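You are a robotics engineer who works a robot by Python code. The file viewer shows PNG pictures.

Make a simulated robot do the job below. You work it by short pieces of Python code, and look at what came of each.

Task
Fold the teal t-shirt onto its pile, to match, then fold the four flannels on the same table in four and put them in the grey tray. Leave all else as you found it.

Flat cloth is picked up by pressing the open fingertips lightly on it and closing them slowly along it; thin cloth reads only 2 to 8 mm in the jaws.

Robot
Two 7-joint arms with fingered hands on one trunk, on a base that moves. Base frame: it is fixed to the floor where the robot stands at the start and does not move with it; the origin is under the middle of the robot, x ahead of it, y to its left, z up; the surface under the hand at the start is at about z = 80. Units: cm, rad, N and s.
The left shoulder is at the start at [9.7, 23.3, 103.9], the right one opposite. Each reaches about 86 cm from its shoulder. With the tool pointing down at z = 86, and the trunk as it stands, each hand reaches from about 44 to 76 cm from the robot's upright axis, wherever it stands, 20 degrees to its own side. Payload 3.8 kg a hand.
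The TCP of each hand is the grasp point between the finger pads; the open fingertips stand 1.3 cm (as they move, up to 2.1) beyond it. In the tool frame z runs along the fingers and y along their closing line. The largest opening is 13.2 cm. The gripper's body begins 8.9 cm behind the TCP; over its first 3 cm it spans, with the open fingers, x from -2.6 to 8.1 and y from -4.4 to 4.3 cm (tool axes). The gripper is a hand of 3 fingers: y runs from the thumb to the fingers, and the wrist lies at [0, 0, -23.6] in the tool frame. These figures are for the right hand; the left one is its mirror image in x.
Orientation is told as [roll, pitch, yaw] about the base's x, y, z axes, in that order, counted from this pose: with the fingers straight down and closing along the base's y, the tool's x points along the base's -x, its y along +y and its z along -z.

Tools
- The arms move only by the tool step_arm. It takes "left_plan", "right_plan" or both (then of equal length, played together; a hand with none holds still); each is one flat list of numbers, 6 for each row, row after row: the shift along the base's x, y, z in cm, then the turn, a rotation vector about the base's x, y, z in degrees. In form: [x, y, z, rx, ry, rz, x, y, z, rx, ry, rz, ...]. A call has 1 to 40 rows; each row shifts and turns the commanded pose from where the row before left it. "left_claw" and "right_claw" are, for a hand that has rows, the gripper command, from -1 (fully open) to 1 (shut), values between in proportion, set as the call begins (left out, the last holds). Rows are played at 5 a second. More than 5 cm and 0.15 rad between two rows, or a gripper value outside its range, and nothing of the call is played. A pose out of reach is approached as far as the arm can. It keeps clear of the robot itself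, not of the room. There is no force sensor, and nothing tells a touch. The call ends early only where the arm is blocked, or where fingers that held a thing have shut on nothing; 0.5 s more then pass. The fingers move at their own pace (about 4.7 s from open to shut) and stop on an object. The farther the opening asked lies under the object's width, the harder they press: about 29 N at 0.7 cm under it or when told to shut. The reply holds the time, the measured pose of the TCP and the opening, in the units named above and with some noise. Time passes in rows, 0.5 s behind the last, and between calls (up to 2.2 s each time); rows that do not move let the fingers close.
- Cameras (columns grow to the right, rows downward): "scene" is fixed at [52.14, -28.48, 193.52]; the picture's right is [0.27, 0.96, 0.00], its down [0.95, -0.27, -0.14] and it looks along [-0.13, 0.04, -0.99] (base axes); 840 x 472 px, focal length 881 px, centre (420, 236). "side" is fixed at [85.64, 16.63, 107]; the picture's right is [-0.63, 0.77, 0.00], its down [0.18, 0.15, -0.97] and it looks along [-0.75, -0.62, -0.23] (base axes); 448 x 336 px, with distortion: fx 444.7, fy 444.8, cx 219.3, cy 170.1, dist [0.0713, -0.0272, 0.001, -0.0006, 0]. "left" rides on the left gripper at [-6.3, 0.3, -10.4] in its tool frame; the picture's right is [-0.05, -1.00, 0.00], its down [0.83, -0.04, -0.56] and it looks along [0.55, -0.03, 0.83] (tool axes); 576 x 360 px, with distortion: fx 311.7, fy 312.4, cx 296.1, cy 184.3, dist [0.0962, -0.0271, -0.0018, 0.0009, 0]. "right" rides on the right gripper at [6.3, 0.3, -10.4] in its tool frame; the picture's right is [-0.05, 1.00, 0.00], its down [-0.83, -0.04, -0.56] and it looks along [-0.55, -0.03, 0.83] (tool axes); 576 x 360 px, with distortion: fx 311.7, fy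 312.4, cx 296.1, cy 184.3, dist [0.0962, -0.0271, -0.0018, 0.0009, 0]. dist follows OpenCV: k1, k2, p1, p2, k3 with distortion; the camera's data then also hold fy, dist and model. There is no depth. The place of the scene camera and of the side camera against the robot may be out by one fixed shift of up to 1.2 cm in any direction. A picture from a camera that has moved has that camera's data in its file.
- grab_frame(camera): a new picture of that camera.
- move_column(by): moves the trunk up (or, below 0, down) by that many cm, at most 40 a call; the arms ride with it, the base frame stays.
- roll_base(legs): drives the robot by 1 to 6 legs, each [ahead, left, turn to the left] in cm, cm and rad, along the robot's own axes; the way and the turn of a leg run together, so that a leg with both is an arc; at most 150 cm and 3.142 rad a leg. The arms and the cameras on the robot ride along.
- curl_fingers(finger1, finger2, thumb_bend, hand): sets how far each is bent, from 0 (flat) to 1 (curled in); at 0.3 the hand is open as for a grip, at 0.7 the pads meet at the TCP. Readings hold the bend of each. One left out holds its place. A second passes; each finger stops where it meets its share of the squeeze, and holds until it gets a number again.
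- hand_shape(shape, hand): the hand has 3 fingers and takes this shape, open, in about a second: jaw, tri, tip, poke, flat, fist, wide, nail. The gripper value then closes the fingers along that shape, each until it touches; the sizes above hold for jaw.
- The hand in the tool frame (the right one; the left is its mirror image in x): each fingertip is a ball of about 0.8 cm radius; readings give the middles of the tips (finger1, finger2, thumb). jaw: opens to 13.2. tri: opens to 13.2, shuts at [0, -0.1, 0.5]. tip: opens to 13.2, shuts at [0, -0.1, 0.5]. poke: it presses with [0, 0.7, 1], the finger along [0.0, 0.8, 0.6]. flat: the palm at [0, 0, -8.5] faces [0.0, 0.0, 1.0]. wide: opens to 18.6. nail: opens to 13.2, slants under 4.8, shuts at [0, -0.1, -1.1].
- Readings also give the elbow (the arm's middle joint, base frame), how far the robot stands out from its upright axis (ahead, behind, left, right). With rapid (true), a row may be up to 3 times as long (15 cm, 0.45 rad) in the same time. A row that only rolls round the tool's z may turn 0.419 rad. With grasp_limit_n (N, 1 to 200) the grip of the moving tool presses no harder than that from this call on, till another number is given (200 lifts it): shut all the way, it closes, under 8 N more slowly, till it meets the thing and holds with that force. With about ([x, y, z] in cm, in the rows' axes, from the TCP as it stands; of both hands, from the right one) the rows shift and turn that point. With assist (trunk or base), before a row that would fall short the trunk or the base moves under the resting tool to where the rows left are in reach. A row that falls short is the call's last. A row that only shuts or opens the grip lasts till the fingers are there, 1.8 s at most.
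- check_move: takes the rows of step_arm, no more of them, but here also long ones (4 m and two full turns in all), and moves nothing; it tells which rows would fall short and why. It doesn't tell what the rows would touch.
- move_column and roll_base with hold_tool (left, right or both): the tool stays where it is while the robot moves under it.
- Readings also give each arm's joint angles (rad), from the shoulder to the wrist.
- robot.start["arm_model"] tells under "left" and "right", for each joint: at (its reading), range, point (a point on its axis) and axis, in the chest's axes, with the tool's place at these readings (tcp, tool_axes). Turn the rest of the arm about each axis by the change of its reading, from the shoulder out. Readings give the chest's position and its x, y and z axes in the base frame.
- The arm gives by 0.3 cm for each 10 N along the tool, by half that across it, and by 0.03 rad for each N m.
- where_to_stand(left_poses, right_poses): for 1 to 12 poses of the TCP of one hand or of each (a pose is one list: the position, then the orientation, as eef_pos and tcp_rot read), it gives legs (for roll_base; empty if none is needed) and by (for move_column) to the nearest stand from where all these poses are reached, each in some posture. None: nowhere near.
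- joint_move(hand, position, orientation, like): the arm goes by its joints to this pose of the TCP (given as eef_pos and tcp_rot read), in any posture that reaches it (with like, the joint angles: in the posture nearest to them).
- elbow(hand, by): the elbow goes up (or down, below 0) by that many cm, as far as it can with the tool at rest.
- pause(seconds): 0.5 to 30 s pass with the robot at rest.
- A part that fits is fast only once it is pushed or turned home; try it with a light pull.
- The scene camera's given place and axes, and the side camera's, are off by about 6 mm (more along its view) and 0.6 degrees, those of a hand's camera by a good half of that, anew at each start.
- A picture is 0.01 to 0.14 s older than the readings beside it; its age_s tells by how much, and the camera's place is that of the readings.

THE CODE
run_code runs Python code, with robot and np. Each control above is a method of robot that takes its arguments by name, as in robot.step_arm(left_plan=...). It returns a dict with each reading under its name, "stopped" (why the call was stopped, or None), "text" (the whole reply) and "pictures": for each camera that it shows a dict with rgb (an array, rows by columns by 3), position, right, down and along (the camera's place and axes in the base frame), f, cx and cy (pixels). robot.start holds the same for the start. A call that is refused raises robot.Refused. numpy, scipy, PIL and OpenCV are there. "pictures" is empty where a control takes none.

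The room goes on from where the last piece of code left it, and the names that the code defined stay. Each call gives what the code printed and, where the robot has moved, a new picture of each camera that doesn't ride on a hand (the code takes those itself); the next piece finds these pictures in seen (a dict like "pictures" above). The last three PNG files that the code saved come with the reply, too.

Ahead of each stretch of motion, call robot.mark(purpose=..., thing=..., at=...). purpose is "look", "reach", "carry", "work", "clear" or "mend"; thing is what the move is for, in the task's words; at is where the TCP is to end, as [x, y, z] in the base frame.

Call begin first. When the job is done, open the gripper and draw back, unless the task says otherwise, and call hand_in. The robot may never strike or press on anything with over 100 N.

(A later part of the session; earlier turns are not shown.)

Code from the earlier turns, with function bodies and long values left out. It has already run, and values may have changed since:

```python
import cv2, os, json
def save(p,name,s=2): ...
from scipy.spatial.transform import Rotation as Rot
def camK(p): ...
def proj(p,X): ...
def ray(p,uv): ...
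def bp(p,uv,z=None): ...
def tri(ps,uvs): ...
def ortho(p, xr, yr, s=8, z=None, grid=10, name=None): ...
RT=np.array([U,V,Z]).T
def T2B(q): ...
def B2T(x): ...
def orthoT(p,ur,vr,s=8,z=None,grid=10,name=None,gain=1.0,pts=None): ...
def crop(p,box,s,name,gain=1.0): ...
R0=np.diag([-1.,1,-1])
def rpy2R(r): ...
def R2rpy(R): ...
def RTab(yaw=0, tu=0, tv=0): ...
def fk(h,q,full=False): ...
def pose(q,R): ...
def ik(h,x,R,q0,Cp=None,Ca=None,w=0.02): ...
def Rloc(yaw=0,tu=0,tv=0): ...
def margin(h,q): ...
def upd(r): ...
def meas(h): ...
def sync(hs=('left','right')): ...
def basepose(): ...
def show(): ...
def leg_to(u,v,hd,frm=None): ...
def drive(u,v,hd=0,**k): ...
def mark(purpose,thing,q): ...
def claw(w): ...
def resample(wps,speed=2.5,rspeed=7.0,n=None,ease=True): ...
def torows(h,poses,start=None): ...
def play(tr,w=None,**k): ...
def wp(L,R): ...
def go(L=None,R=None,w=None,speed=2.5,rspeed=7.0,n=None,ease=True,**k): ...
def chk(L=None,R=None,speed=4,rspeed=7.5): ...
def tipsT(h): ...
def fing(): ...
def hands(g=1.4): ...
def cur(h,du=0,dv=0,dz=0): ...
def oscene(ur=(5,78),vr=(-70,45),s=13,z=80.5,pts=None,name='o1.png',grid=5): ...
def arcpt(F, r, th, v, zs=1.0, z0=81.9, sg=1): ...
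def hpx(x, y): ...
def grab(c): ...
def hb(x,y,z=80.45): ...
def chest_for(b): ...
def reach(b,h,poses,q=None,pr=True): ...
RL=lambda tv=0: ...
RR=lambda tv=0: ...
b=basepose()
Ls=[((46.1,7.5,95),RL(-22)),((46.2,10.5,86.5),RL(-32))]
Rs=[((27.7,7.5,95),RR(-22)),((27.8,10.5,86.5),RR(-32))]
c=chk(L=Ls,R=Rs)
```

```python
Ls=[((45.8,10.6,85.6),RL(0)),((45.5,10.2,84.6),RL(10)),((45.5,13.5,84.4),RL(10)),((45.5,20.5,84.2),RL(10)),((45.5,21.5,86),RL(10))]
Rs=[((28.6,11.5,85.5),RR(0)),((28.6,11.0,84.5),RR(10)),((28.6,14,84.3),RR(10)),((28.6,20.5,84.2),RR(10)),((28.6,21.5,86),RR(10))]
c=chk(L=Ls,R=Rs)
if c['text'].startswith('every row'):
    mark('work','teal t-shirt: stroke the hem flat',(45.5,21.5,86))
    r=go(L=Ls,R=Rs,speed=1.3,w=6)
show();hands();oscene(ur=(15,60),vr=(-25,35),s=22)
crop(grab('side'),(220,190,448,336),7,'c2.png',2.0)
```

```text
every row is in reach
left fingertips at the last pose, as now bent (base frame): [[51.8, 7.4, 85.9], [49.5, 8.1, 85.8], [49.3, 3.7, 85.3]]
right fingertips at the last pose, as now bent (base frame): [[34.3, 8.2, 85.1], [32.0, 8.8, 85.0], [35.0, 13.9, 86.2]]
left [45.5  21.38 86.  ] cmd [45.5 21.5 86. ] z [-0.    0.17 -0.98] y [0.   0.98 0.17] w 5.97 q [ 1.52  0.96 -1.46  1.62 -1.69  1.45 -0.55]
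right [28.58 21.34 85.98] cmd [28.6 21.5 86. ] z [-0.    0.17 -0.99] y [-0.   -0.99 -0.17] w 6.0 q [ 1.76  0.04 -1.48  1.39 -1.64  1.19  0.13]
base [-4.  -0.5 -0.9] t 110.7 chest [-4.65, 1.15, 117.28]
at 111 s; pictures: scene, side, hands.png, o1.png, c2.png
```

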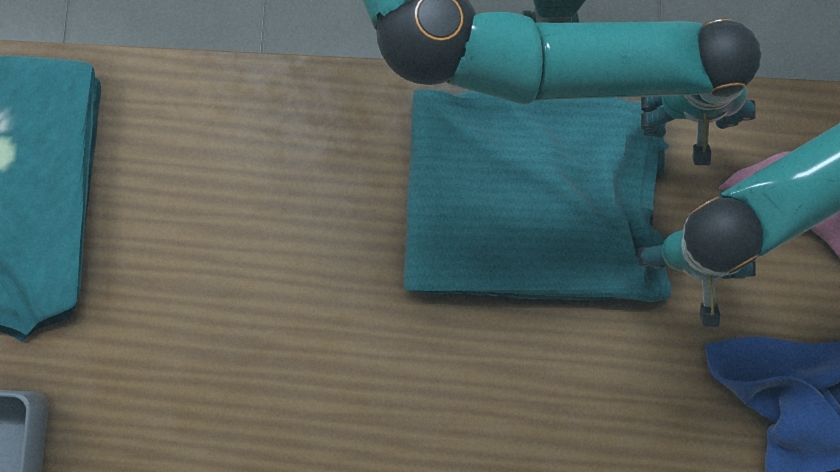

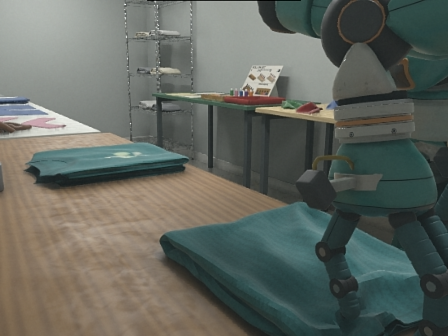

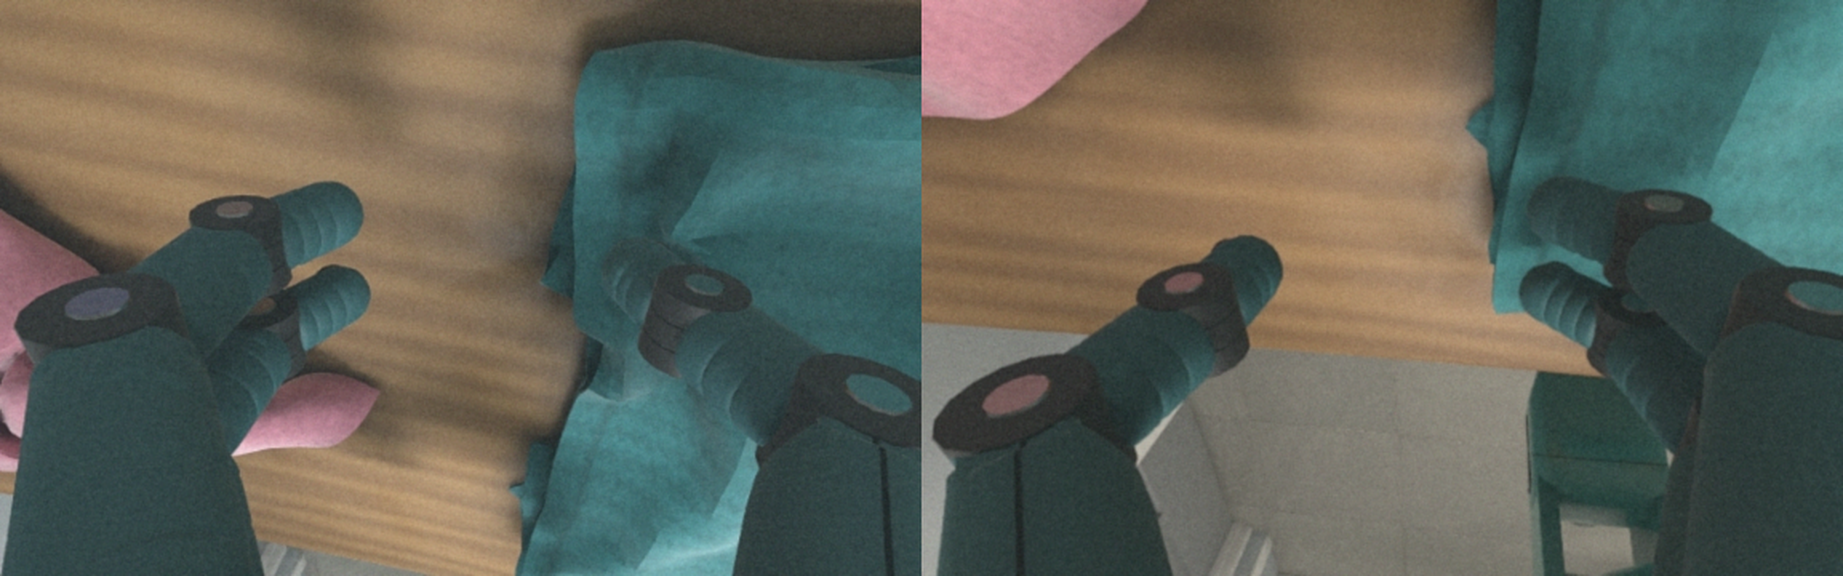

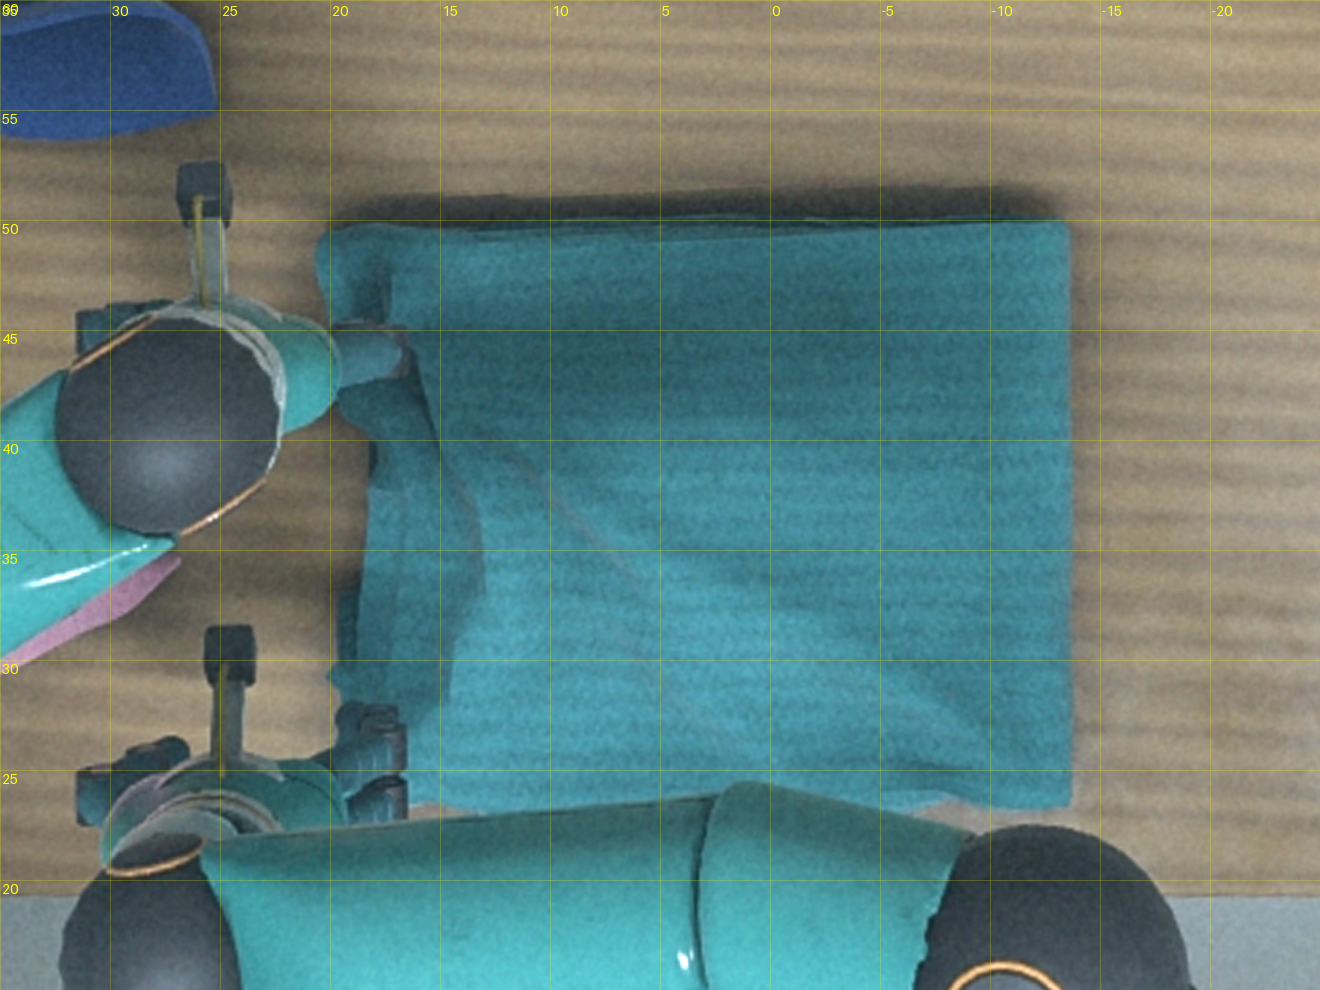

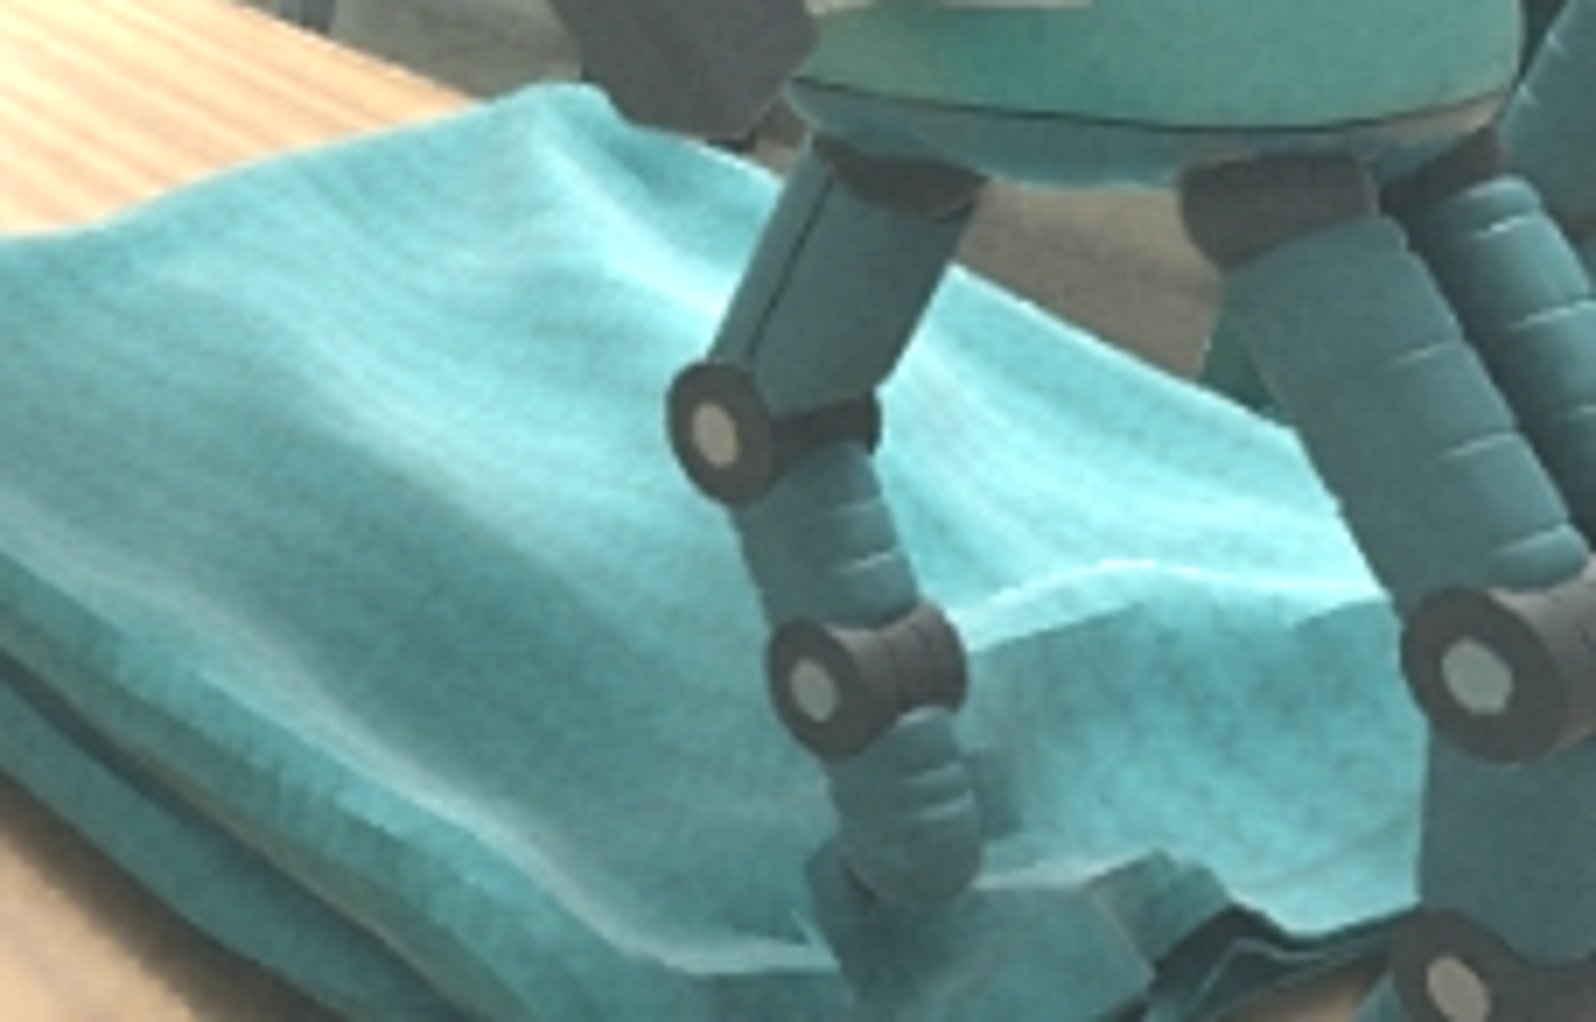

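```python
print('L hem',hb(575,200,82.3),hb(577,90,82),hb(578,330,82.5),'tip',hb(541,284,80.5))
print('R hem',hb(1495,310,82),hb(1520,130,82.5),hb(1492,200,81),'tip',hb(1466,127,80.5))
b0=basepose()
print('lift')
reach(b0,'left',[((46.3,14,82),RL()),((46.3,2,100),RL()),((44,-6,116),RL())]);reach(b0,'right',[((28,14,82),RR()),((28,2,100),RR()),((25.7,-6,116),RR())])
for bu in (-4,-8):
    b2=(bu,-68.5,0);print(b2)
    reach(b2,'left',[((23,-59.3,116),RTab(90)),((23,-59.3,116),RTab(90,15)),((36,-59.3,103),RTab(90,-5)),((49.5,-59.3,89),RTab(90,-25))],q=np.array([1.8,.8,-1.3,1.8,-1.4,1.6,1.2]))
    reach(b2,'right',[((23,-77.7,116),RTab(270)),((23,-77.7,116),RTab(270,15)),((36,-77.7,103),RTab(270,-5)),((49.5,-77.7,89),RTab(270,-25))],q=np.array([1.8,.8,-1.3,1.8,-1.4,1.6,-1.9]))
```

```text
L hem [46.13 19.14 82.3 ] [48.97 19.58 82.  ] [41.7  18.31 82.5 ] tip [42.05 19.71 80.5 ]
R hem [24.8  18.83 82.  ] [30.93 18.57 82.5 ] [28.35 19.15 81.  ] tip [30.46 20.06 80.5 ]
lift
l [46. 14. 82.] err 0.00 marg 0.70 [ 1.45  0.82 -1.42  1.52 -1.67  1.3  -0.55] elbow [ 29.  37. 114.]
l [ 46.   2. 100.] err 0.00 marg 0.40 [ 1.78  0.63 -1.28  1.4  -1.47  1.6  -0.41] elbow [ 32.  28. 122.]
l [ 44  -6 116] err 0.00 marg 0.16 [ 2.09  0.42 -1.17  1.05 -1.33  1.85 -0.42] elbow [ 30.  19. 131.]
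r [28 14 82] err 0.00 marg 0.51 [ 1.73  0.11 -1.59  1.5  -1.64  1.26  0.17] elbow [ 30. -14. 115.]
r [ 28   2 100] err 0.00 marg 0.53 [ 1.92  0.61 -1.36  1.98 -1.37  1.46  0.19] elbow [ 31. -28. 126.]
r [ 26.  -6. 116.] err 0.00 marg 0.31 [ 2.1   0.92 -1.11  2.03 -1.    1.7   0.08] elbow [ 26. -35. 134.]
(-4, -68.5, 0)
l [ 23. -59. 116.] err 0.00 marg 0.34 [ 2.11  1.06 -1.1   2.17 -0.92  1.67  1.67] elbow [ 23. -30. 135.]
l [ 23. -59. 116.] err 0.00 marg 0.17 [ 2.2   1.07 -1.07  2.34 -1.07  1.63  1.81] elbow [ 22. -30. 137.]
l [ 36. -59. 103.] err 0.00 marg 0.43 [ 1.83  0.93 -1.31  1.86 -1.26  1.58  1.32] elbow [ 28. -31. 126.]
l [ 50. -59.  89.] err 0.00 marg 0.17 [ 1.67  0.2  -1.42  0.24 -1.31  1.83  0.37] elbow [ 31. -52. 114.]
r [ 23. -78. 116.] err 0.00 marg 0.33 [ 2.11  1.07 -1.09  2.18 -0.92  1.68 -1.47] elbow [  24. -107.  135.]
r [ 23. -78. 116.] err 0.00 marg 0.16 [ 2.19  1.08 -1.07  2.35 -1.07  1.64 -1.32] elbow [  22. -107.  137.]
r [ 36. -78. 103.] err 0.00 marg 0.42 [ 1.82  0.94 -1.3   1.87 -1.26  1.58 -1.81] elbow [  28. -106.  126.]
r [ 50. -78.  89.] err 0.00 marg 0.19 [ 1.66  0.28 -1.41  0.39 -1.31  1.81 -2.69] elbow [ 32. -88. 115.]
(-8, -68.5, 0)
l [ 23. -59. 116.] err 0.00 marg 0.29 [ 2.07  1.04 -1.12  2.06 -0.99  1.72  1.56] elbow [ 20. -30. 134.]
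l [ 23. -59. 116.] err 0.00 marg 0.27 [ 2.13  1.07 -1.1   2.25 -1.16  1.67  1.7 ] elbow [ 19. -30. 135.]
l [ 36. -59. 103.] err 0.00 marg 0.39 [ 1.81  0.87 -1.3   1.69 -1.29  1.62  1.21] elbow [ 25. -33. 125.]
l [ 50. -59.  89.] err 2.53 marg 0.16 [ 1.69  0.2  -1.49  0.19 -1.26  1.75  0.33] elbow [ 27. -52. 115.]
r [ 23. -78. 116.] err 0.00 marg 0.29 [ 2.07  1.05 -1.11  2.07 -0.99  1.72 -1.57] elbow [  21. -107.  134.]
r [ 23. -78. 116.] err 0.00 marg 0.26 [ 2.13  1.08 -1.09  2.26 -1.15  1.67 -1.43] elbow [  19. -107.  135.]
r [ 36. -78. 103.] err 0.00 marg 0.38 [ 1.8   0.89 -1.29  1.71 -1.29  1.62 -1.93] elbow [  25. -105.  125.]
r [ 50. -78.  89.] err 2.34 marg 0.16 [ 1.69  0.21 -1.49  0.19 -1.26  1.76 -2.81] elbow [ 27. -85. 115.]
at 111 s; pictures: none, as the robot has not moved
```

```python
def pinch_pose(inner,d,w,dz,yaw):
    """inner: centre of the inner tip (table frame); d: unit horizontal vector inner->outer; dz: how much lower the outer tip is"""
    d=np.array([d[0],d[1],0.]);d/=np.linalg.norm(d);g=(w+1.6)/2
    th=float(np.clip(np.arcsin(np.clip(dz/(2*g),-1,1)),-np.radians(20),np.radians(20)))
    Rt=Rot.from_rotvec(np.cross([0,0,1.],d)*th).as_matrix()
    Rl=Rt@Rot.from_euler('z',yaw,degrees=True).as_matrix()@R0
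    return (np.array(inner,float)+g*(Rt@d)-0.5*Rl[:,2], RT@Rl)
dV=(0,1)
def LR(f): return f('left',46.3,0,0.15),f('right',28.0,180,-0.15)
Ls,Rs=LR(lambda h,u,yaw,o:[pinch_pose((u,15.8,83.8+o),dV,6.8,-1.2,yaw),pinch_pose((u,15.4,82.45+o),dV,6.8,-1.0,yaw),pinch_pose((u,12.3,82.4+o),dV,6.8,-.6,yaw),pinch_pose((u,12.3,81.6+o),dV,6.8,1.05,yaw)])
print([p.round(2) for p,R in Ls])
mark('reach','teal t-shirt, shoulders and hem',Ls[-1][0])
r=go(L=Ls,R=Rs,speed=0.9,rspeed=4,w=6.8)
show();hands();oscene(ur=(15,60),vr=(-25,35),s=22)
```

```text
[array([46.3 , 19.89, 85.04]), array([46.3 , 19.51, 83.6 ]), array([46.3 , 16.45, 83.35]), array([46.3 , 16.53, 81.72])]
left [46.28 16.33 81.93] cmd [46.3  16.53 81.72] z [ 0.   -0.12 -0.99] y [-0.    0.99 -0.12] w 6.69 q [ 1.37  0.93 -1.36  1.55 -1.61  1.21 -0.67]
right [27.95 16.51 81.75] cmd [28.   16.53 81.42] z [-0.   -0.12 -0.99] y [-0.   -0.99  0.12] w 6.66 q [ 1.76 -0.06 -1.6   1.25 -1.57  1.37  0.09]
base [-4.  -0.5 -0.9] t 113.9 chest [-4.73, 1.14, 117.32]
at 114 s; pictures: scene, side, hands.png, o1.png
```

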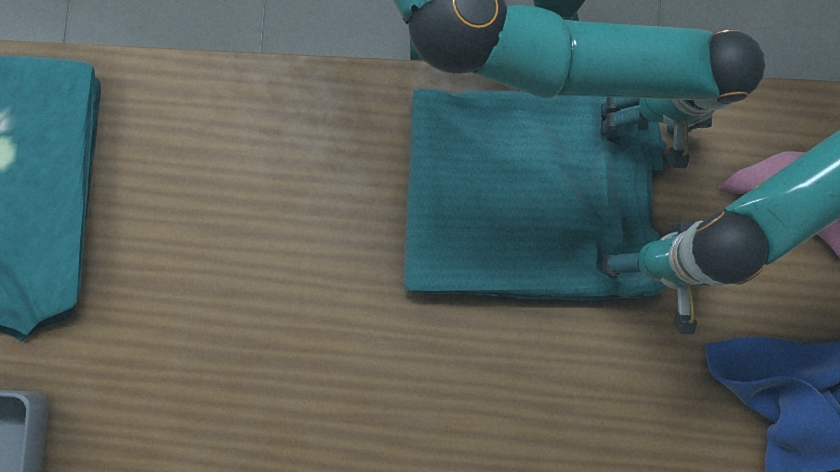

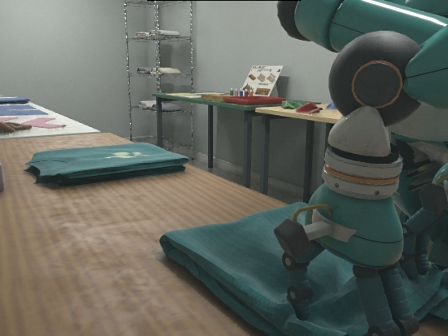

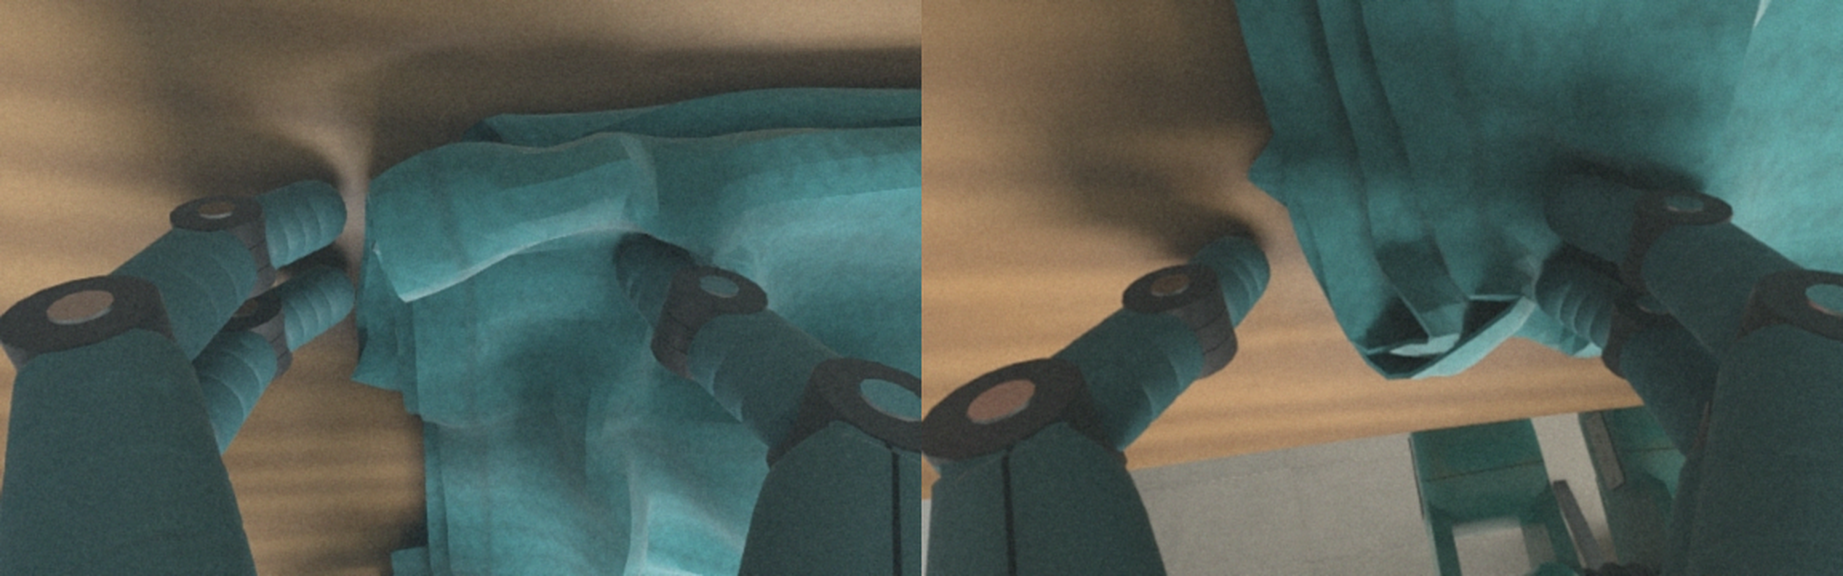

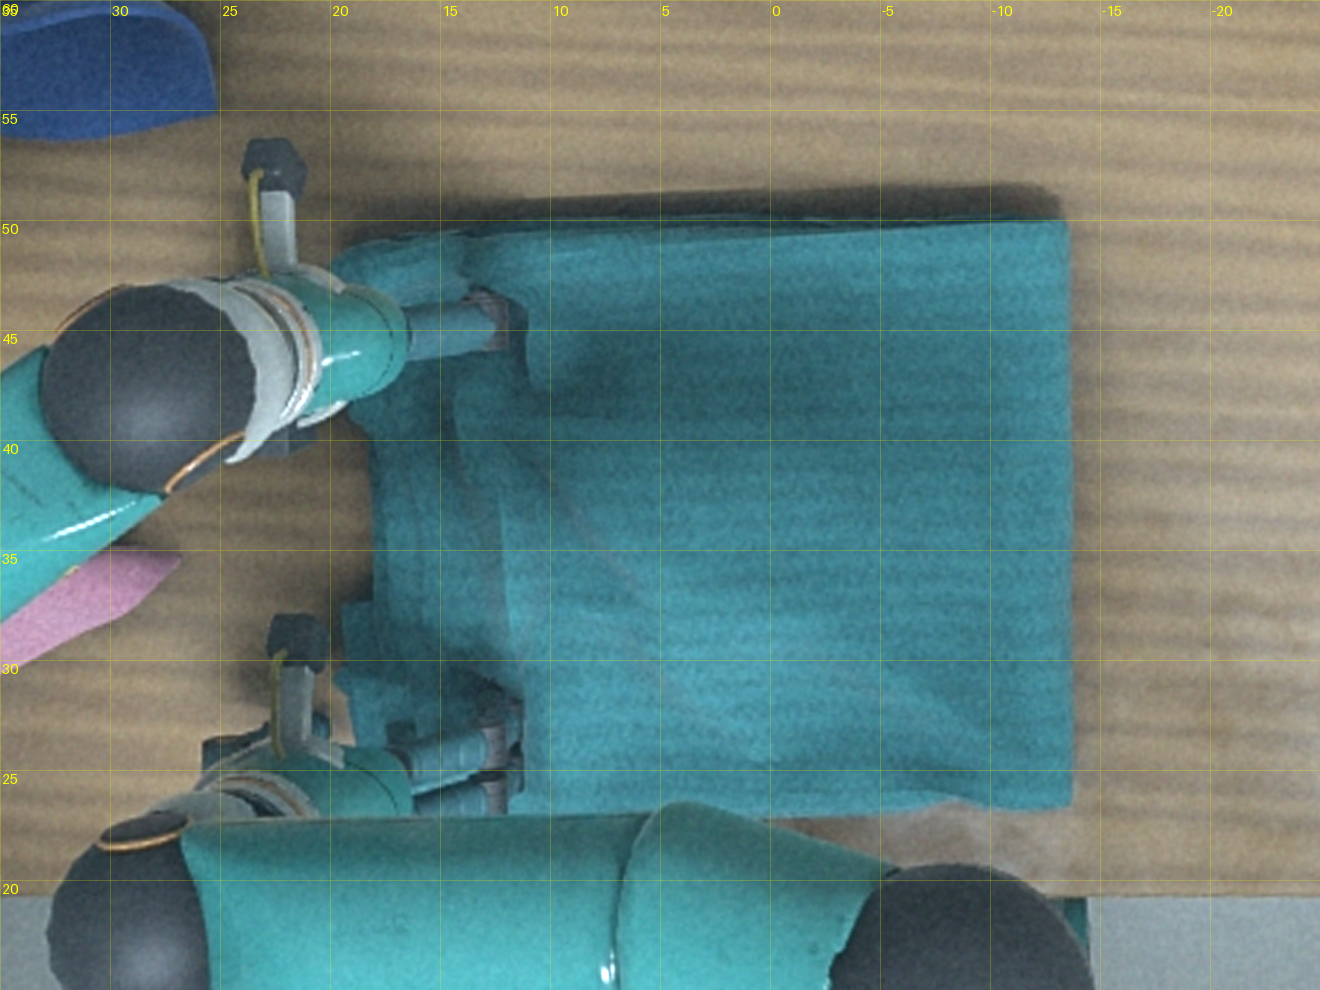

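```python
ws=[max(6.8-0.56*(i+1),1.0) for i in range(11)]
Lr,Rr=LR(lambda h,u,yaw,o:[pinch_pose((u,12.3,81.6+o),dV,w,1.05,yaw) for w in ws])
r=play({'left':Lr,'right':Rr},w=0)
show();fing();hands();os.replace('hands.png','h0.png')
mark('carry','teal t-shirt',(46.3,10,90))
r=go(L=[(cur('left',dv=-.3,dz=2.5),RL(-14)),(cur('left',dv=-2.5,dz=8),RL(-5))],R=[(cur('right',dv=-.3,dz=2.7),RR(-14)),(cur('right',dv=-2.5,dz=8.3),RR(-5))],speed=1.5)
show();fing();hands()
crop(grab('side'),(140,150,448,336),5,'c2.png',2.0)
```

```text
left [46.25 13.59 81.97] cmd [46.3  13.69 81.78] z [ 0.   -0.34 -0.94] y [-0.    0.94 -0.34] w 0.75 q [ 1.28  0.96 -1.26  1.54 -1.5   1.08 -0.79]
right [27.88 14.57 82.66] cmd [28.   13.69 81.48] z [-0.   -0.28 -0.96] y [ 0.   -0.96  0.28] w 3.96 q [ 1.8  -0.12 -1.62  1.16 -1.5   1.51  0.05]
base [-4.  -0.5 -0.9] t 116.8 chest [-4.81, 1.21, 117.3]
left [[-1.16, 1.51, 0.62], [1.2, 1.72, 0.5], [0.06, -1.3, 0.63]] [0.65, 0.65, 0.69]
right [[1.25, 0.76, 0.66], [-1.27, 0.75, 0.48], [0.03, -5.77, 0.22]] [0.7, 0.7, 0.47]
left [46.3  11.   89.79] cmd [46.3  11.19 89.78] z [ 0.   -0.08 -1.  ] y [-0.    1.   -0.08] w 0.45 q [ 1.53  0.86 -1.32  1.58 -1.56  1.38 -0.53]
right [28.02 11.08 89.77] cmd [28.   11.19 89.78] z [-0.   -0.09 -1.  ] y [ 0.   -1.    0.09] w 1.26 q [ 1.85  0.2  -1.5   1.61 -1.51  1.43  0.18]
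base [-4.  -0.5 -0.9] t 119.6 chest [-4.63, 1.16, 117.29]
left [[-1.18, 0.81, 0.64], [1.24, 0.83, 0.43], [0.0, -1.3, 0.43]] [0.7, 0.7, 0.67]
right [[1.14, -1.11, -0.11], [-1.24, -0.99, 0.04], [0.03, -2.6, 0.23]] [0.78, 0.78, 0.57]
at 121 s; pictures: scene, side, h0.png, hands.png, c2.png
```

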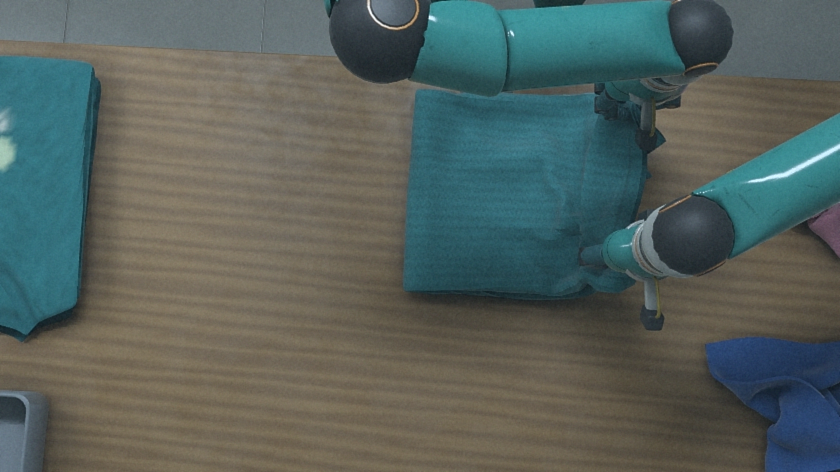

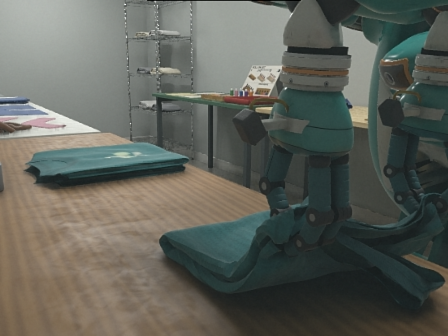

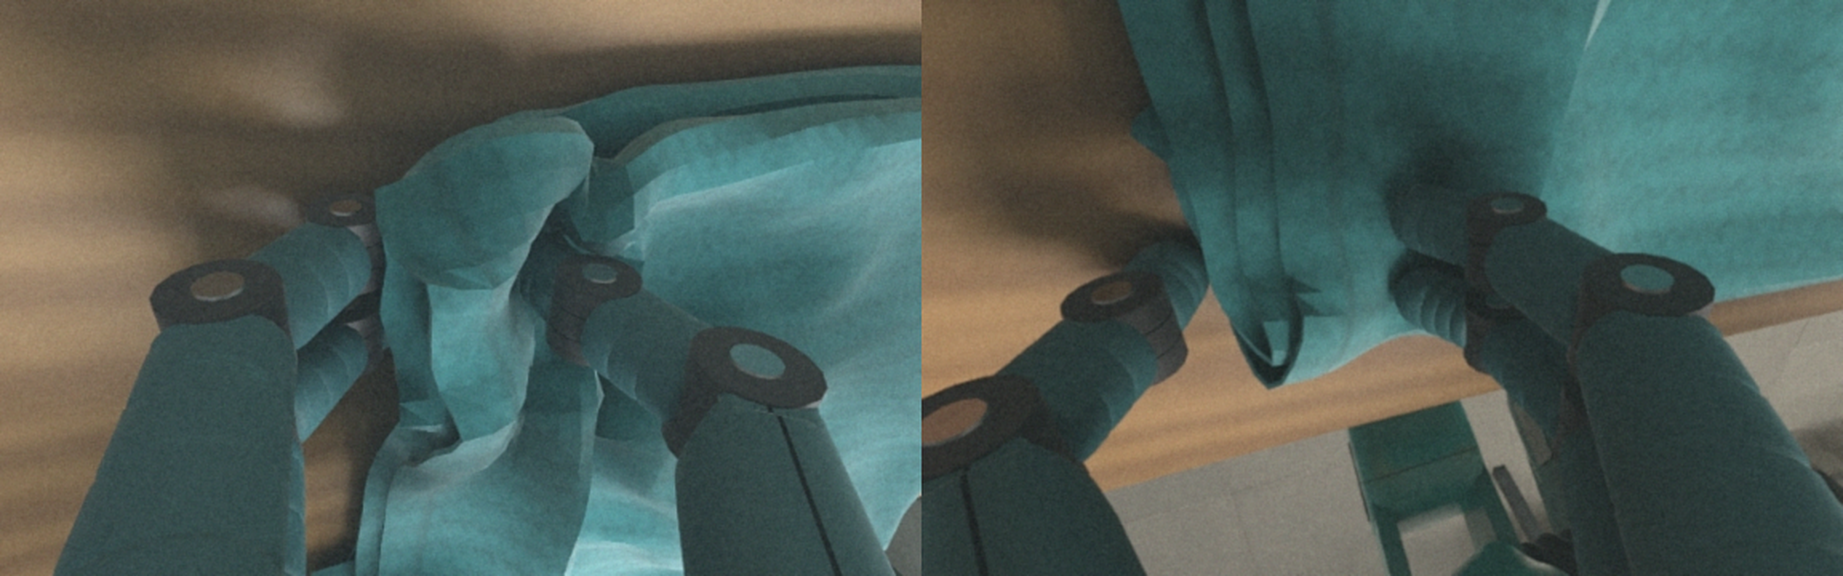

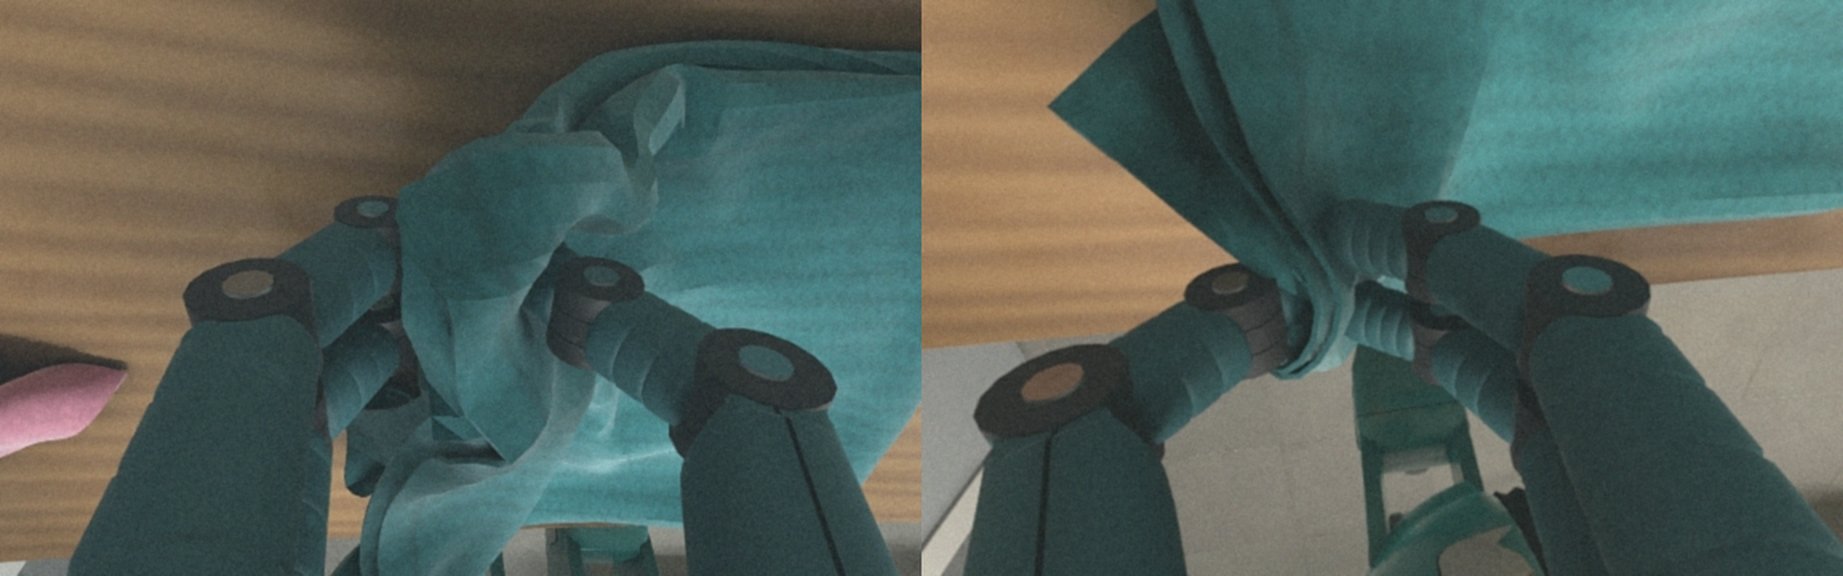

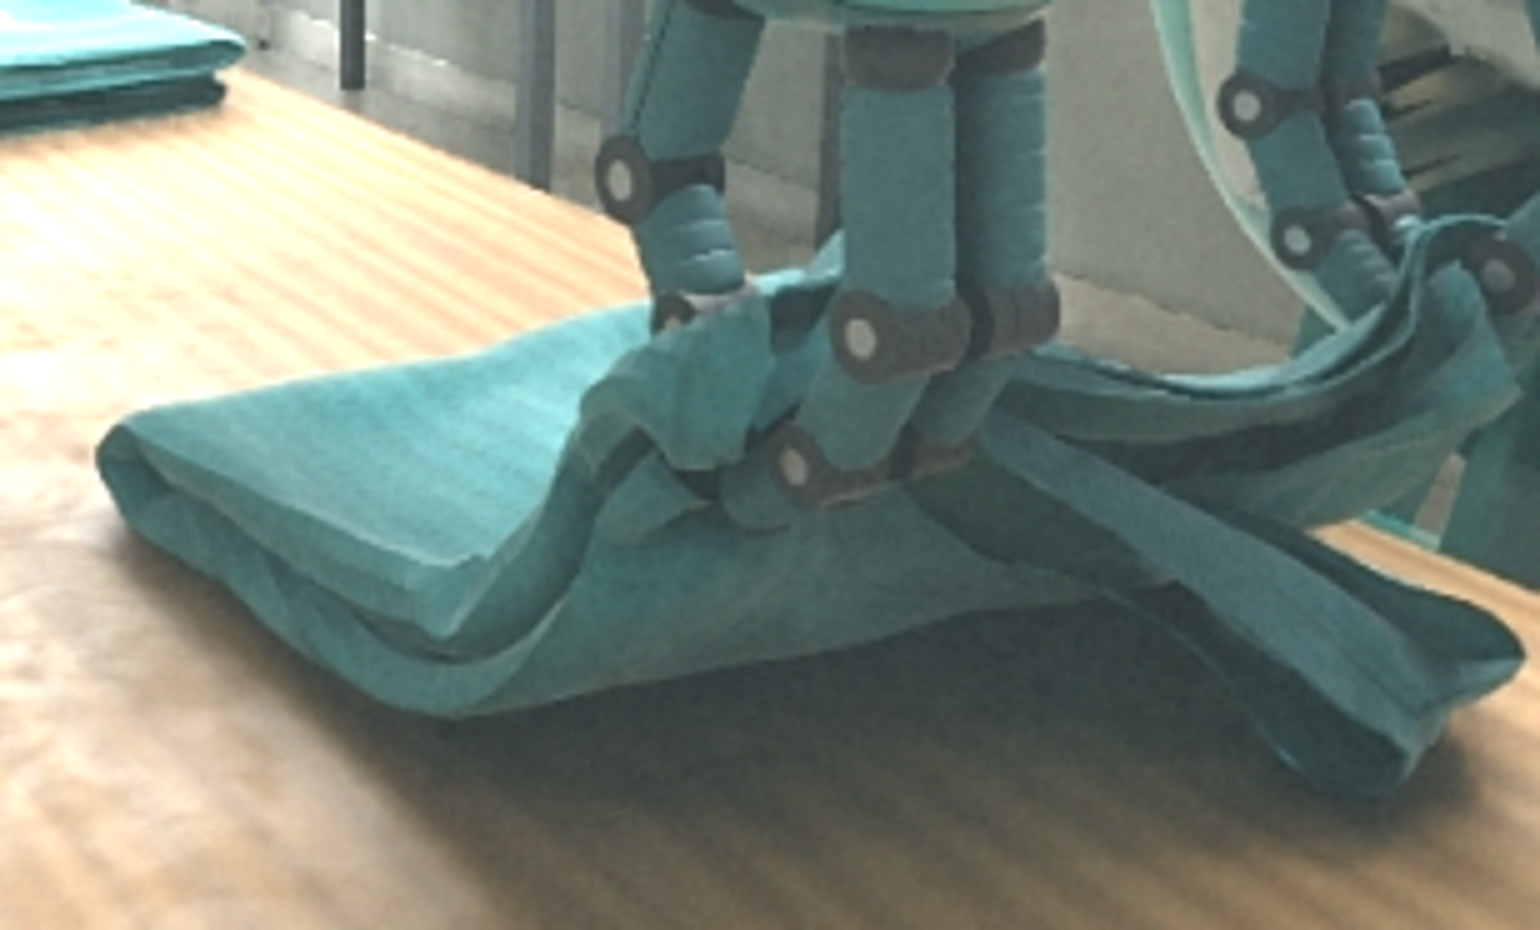

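```python
mark('mend','teal t-shirt: grip the near shoulder anew',(28,16.5,83.5))
r=go(L=[((46.3,13.2,86),RL(-8)),((46.3,13.8,83.2),RL(-12))],R=[((28,13.6,86),RR(-7)),((28,14.6,83.8),RR(-7))],speed=1.5)
r=go(R=[((28,16.5,83.8),RR(-7))],n=9,w=6.8)
show();fing();hands()
crop(grab('side'),(140,150,448,336),5,'c2.png',2.0)
```

```text
left [46.26 13.61 83.22] cmd [46.3 13.8 83.2] z [-0.   -0.21 -0.98] y [-0.    0.98 -0.21] w 0.45 q [ 1.38  0.92 -1.34  1.56 -1.56  1.17 -0.67]
right [27.92 16.33 83.75] cmd [28.  16.5 83.8] z [-0.   -0.12 -0.99] y [ 0.   -0.99  0.12] w 6.81 q [ 1.79 -0.04 -1.57  1.29 -1.55  1.4   0.1 ]
base [-4.  -0.5 -0.9] t 125.6 chest [-4.68, 1.17, 117.32]
left [[-1.18, 0.81, 0.64], [1.24, 0.83, 0.43], [0.0, -1.3, 0.43]] [0.7, 0.7, 0.67]
right [[1.21, 4.19, 0.5], [-1.16, 4.21, 0.49], [-0.02, -4.28, 0.37]] [0.49, 0.49, 0.49]
at 126 s; pictures: scene, side, hands.png, c2.png
```

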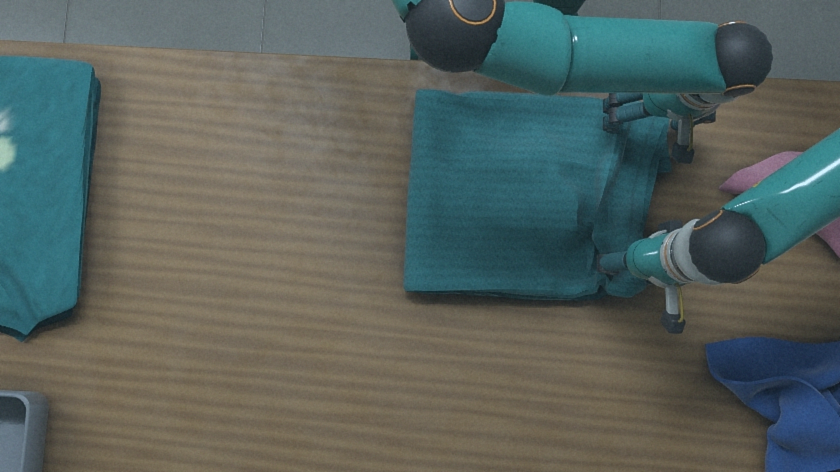

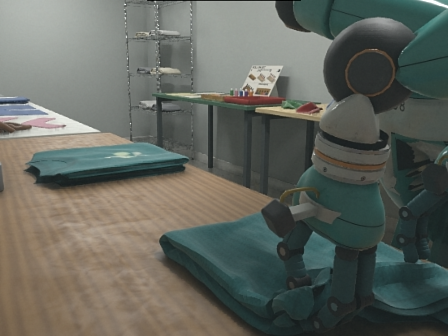

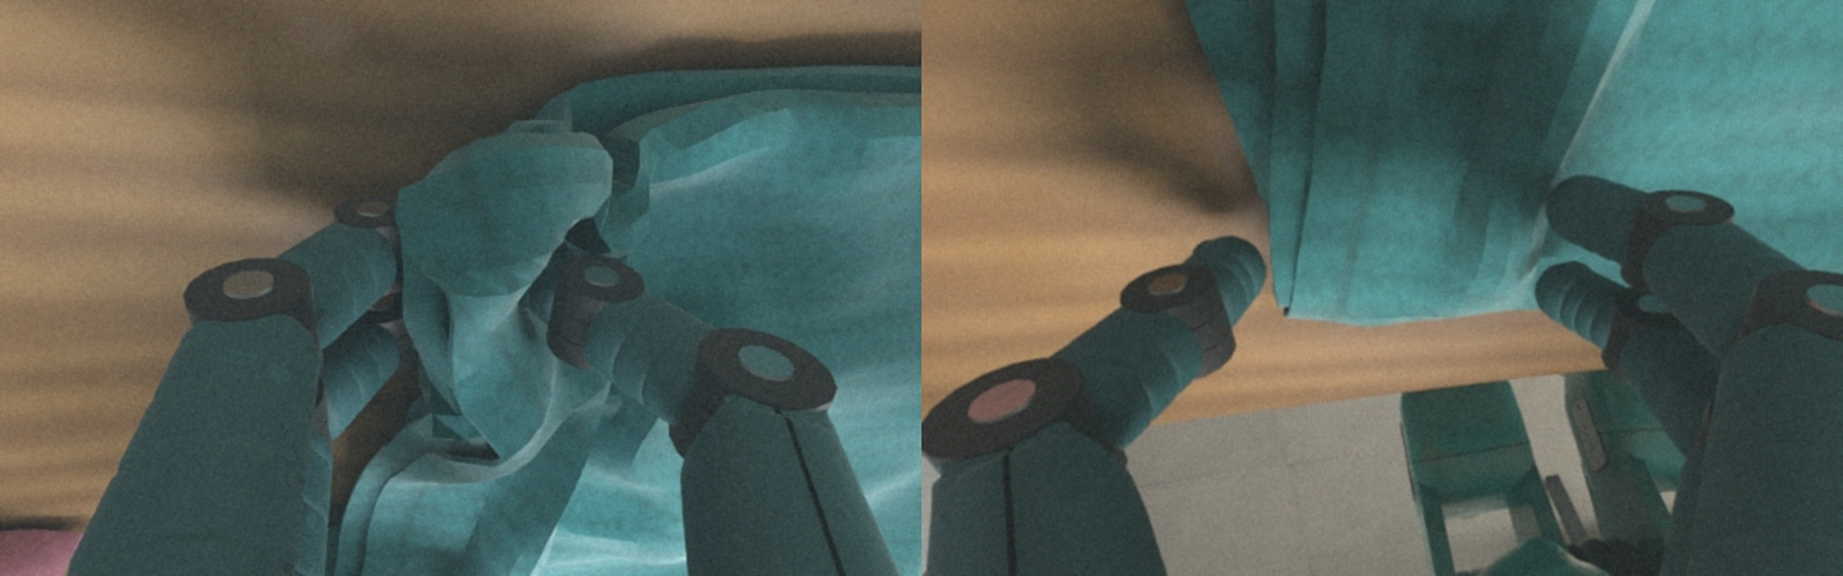

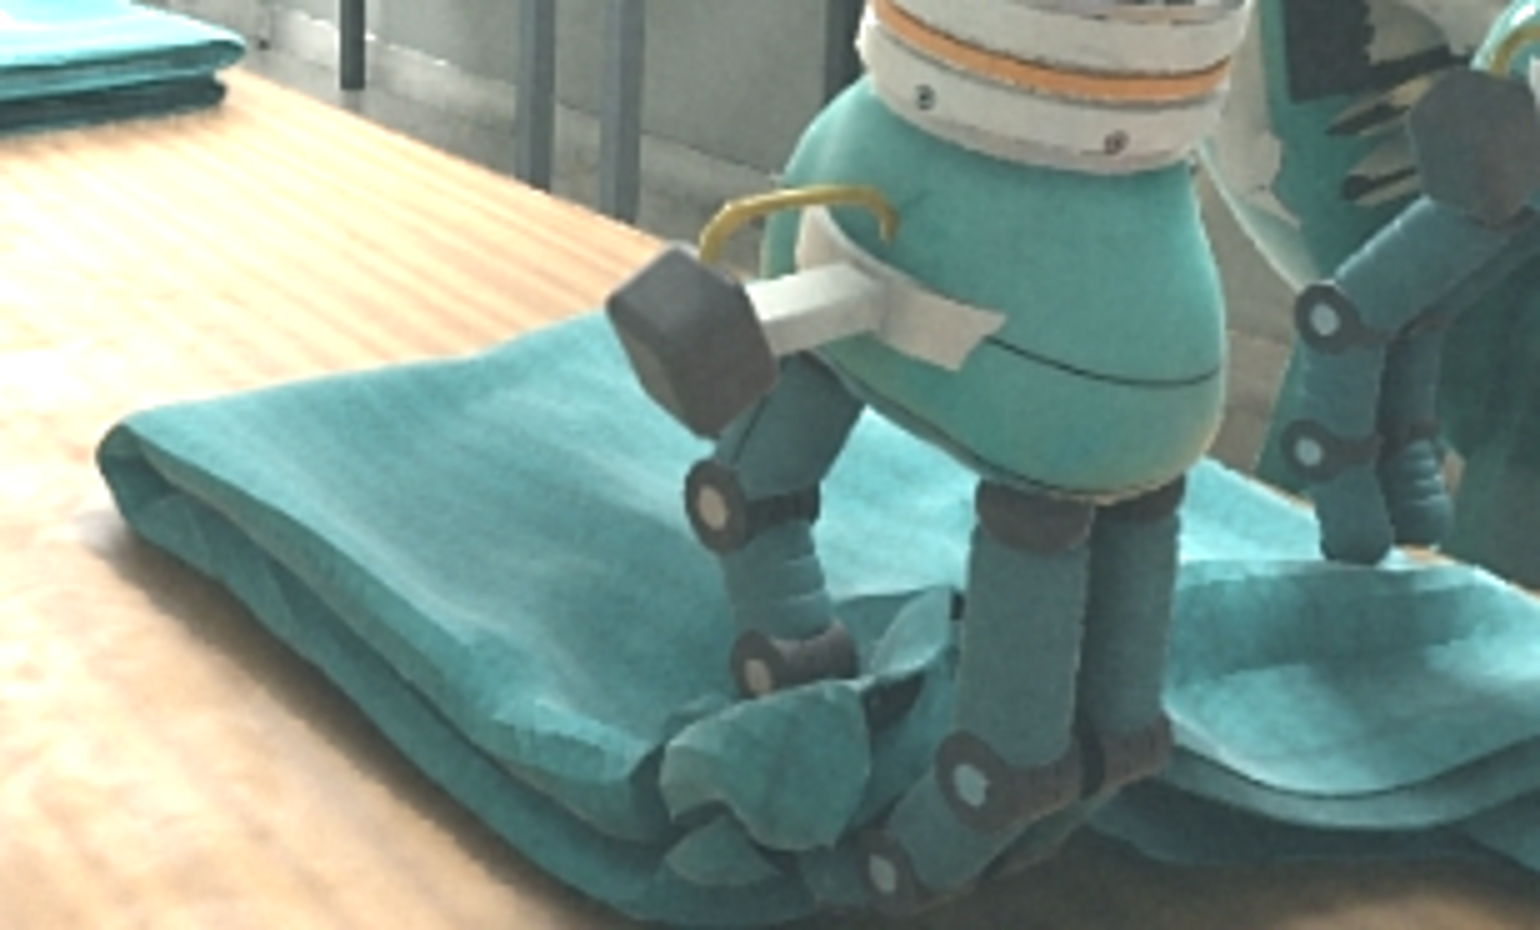

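```python
p1=pinch_pose((28,13.6,82.9),dV,6.8,1.0,180);p2=pinch_pose((28,12.6,81.72),dV,6.8,1.0,180)
print(p2[0])
r=go(R=[p1,p2],n=6)
show()
Rr=[pinch_pose((28,12.6,81.72),dV,w,1.0*(w+1.6)/8.4+.05*i,180) for i,w in enumerate((6.3,5.75,5.2,4.65,4.1,3.6))]
r=play({'right':Rr},w=3.6)
show();fing();hands()
```

```text
[28.         16.8296557  81.71644427]
left [46.24 13.63 83.22] cmd [46.3 13.8 83.2] z [-0.   -0.21 -0.98] y [-0.    0.98 -0.21] w 0.45 q [ 1.38  0.92 -1.34  1.56 -1.56  1.17 -0.67]
right [27.94 16.76 81.8 ] cmd [28.   16.83 81.72] z [ 0.   -0.11 -0.99] y [ 0.   -0.99  0.11] w 6.84 q [ 1.76 -0.07 -1.59  1.24 -1.57  1.37  0.09]
base [-4.1 -0.5 -0.9] t 127.3 chest [-4.69, 1.19, 117.33]
left [46.25 13.63 83.23] cmd [46.3 13.8 83.2] z [-0.   -0.21 -0.98] y [-0.    0.98 -0.21] w 0.45 q [ 1.38  0.92 -1.34  1.56 -1.56  1.17 -0.67]
right [27.97 15.11 81.84] cmd [28.   15.25 81.78] z [ 0.   -0.17 -0.99] y [ 0.   -0.99  0.17] w 1.83 q [ 1.77 -0.06 -1.61  1.27 -1.56  1.41  0.1 ]
base [-4.  -0.5 -0.9] t 129.0 chest [-4.67, 1.19, 117.32]
left [[-1.18, 0.81, 0.64], [1.24, 0.83, 0.43], [0.0, -1.3, 0.43]] [0.7, 0.7, 0.67]
right [[1.21, 1.26, 0.42], [-1.21, 1.37, 0.43], [-0.04, -1.36, 0.26]] [0.67, 0.67, 0.65]
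at 129 s; pictures: scene, side, hands.png
```

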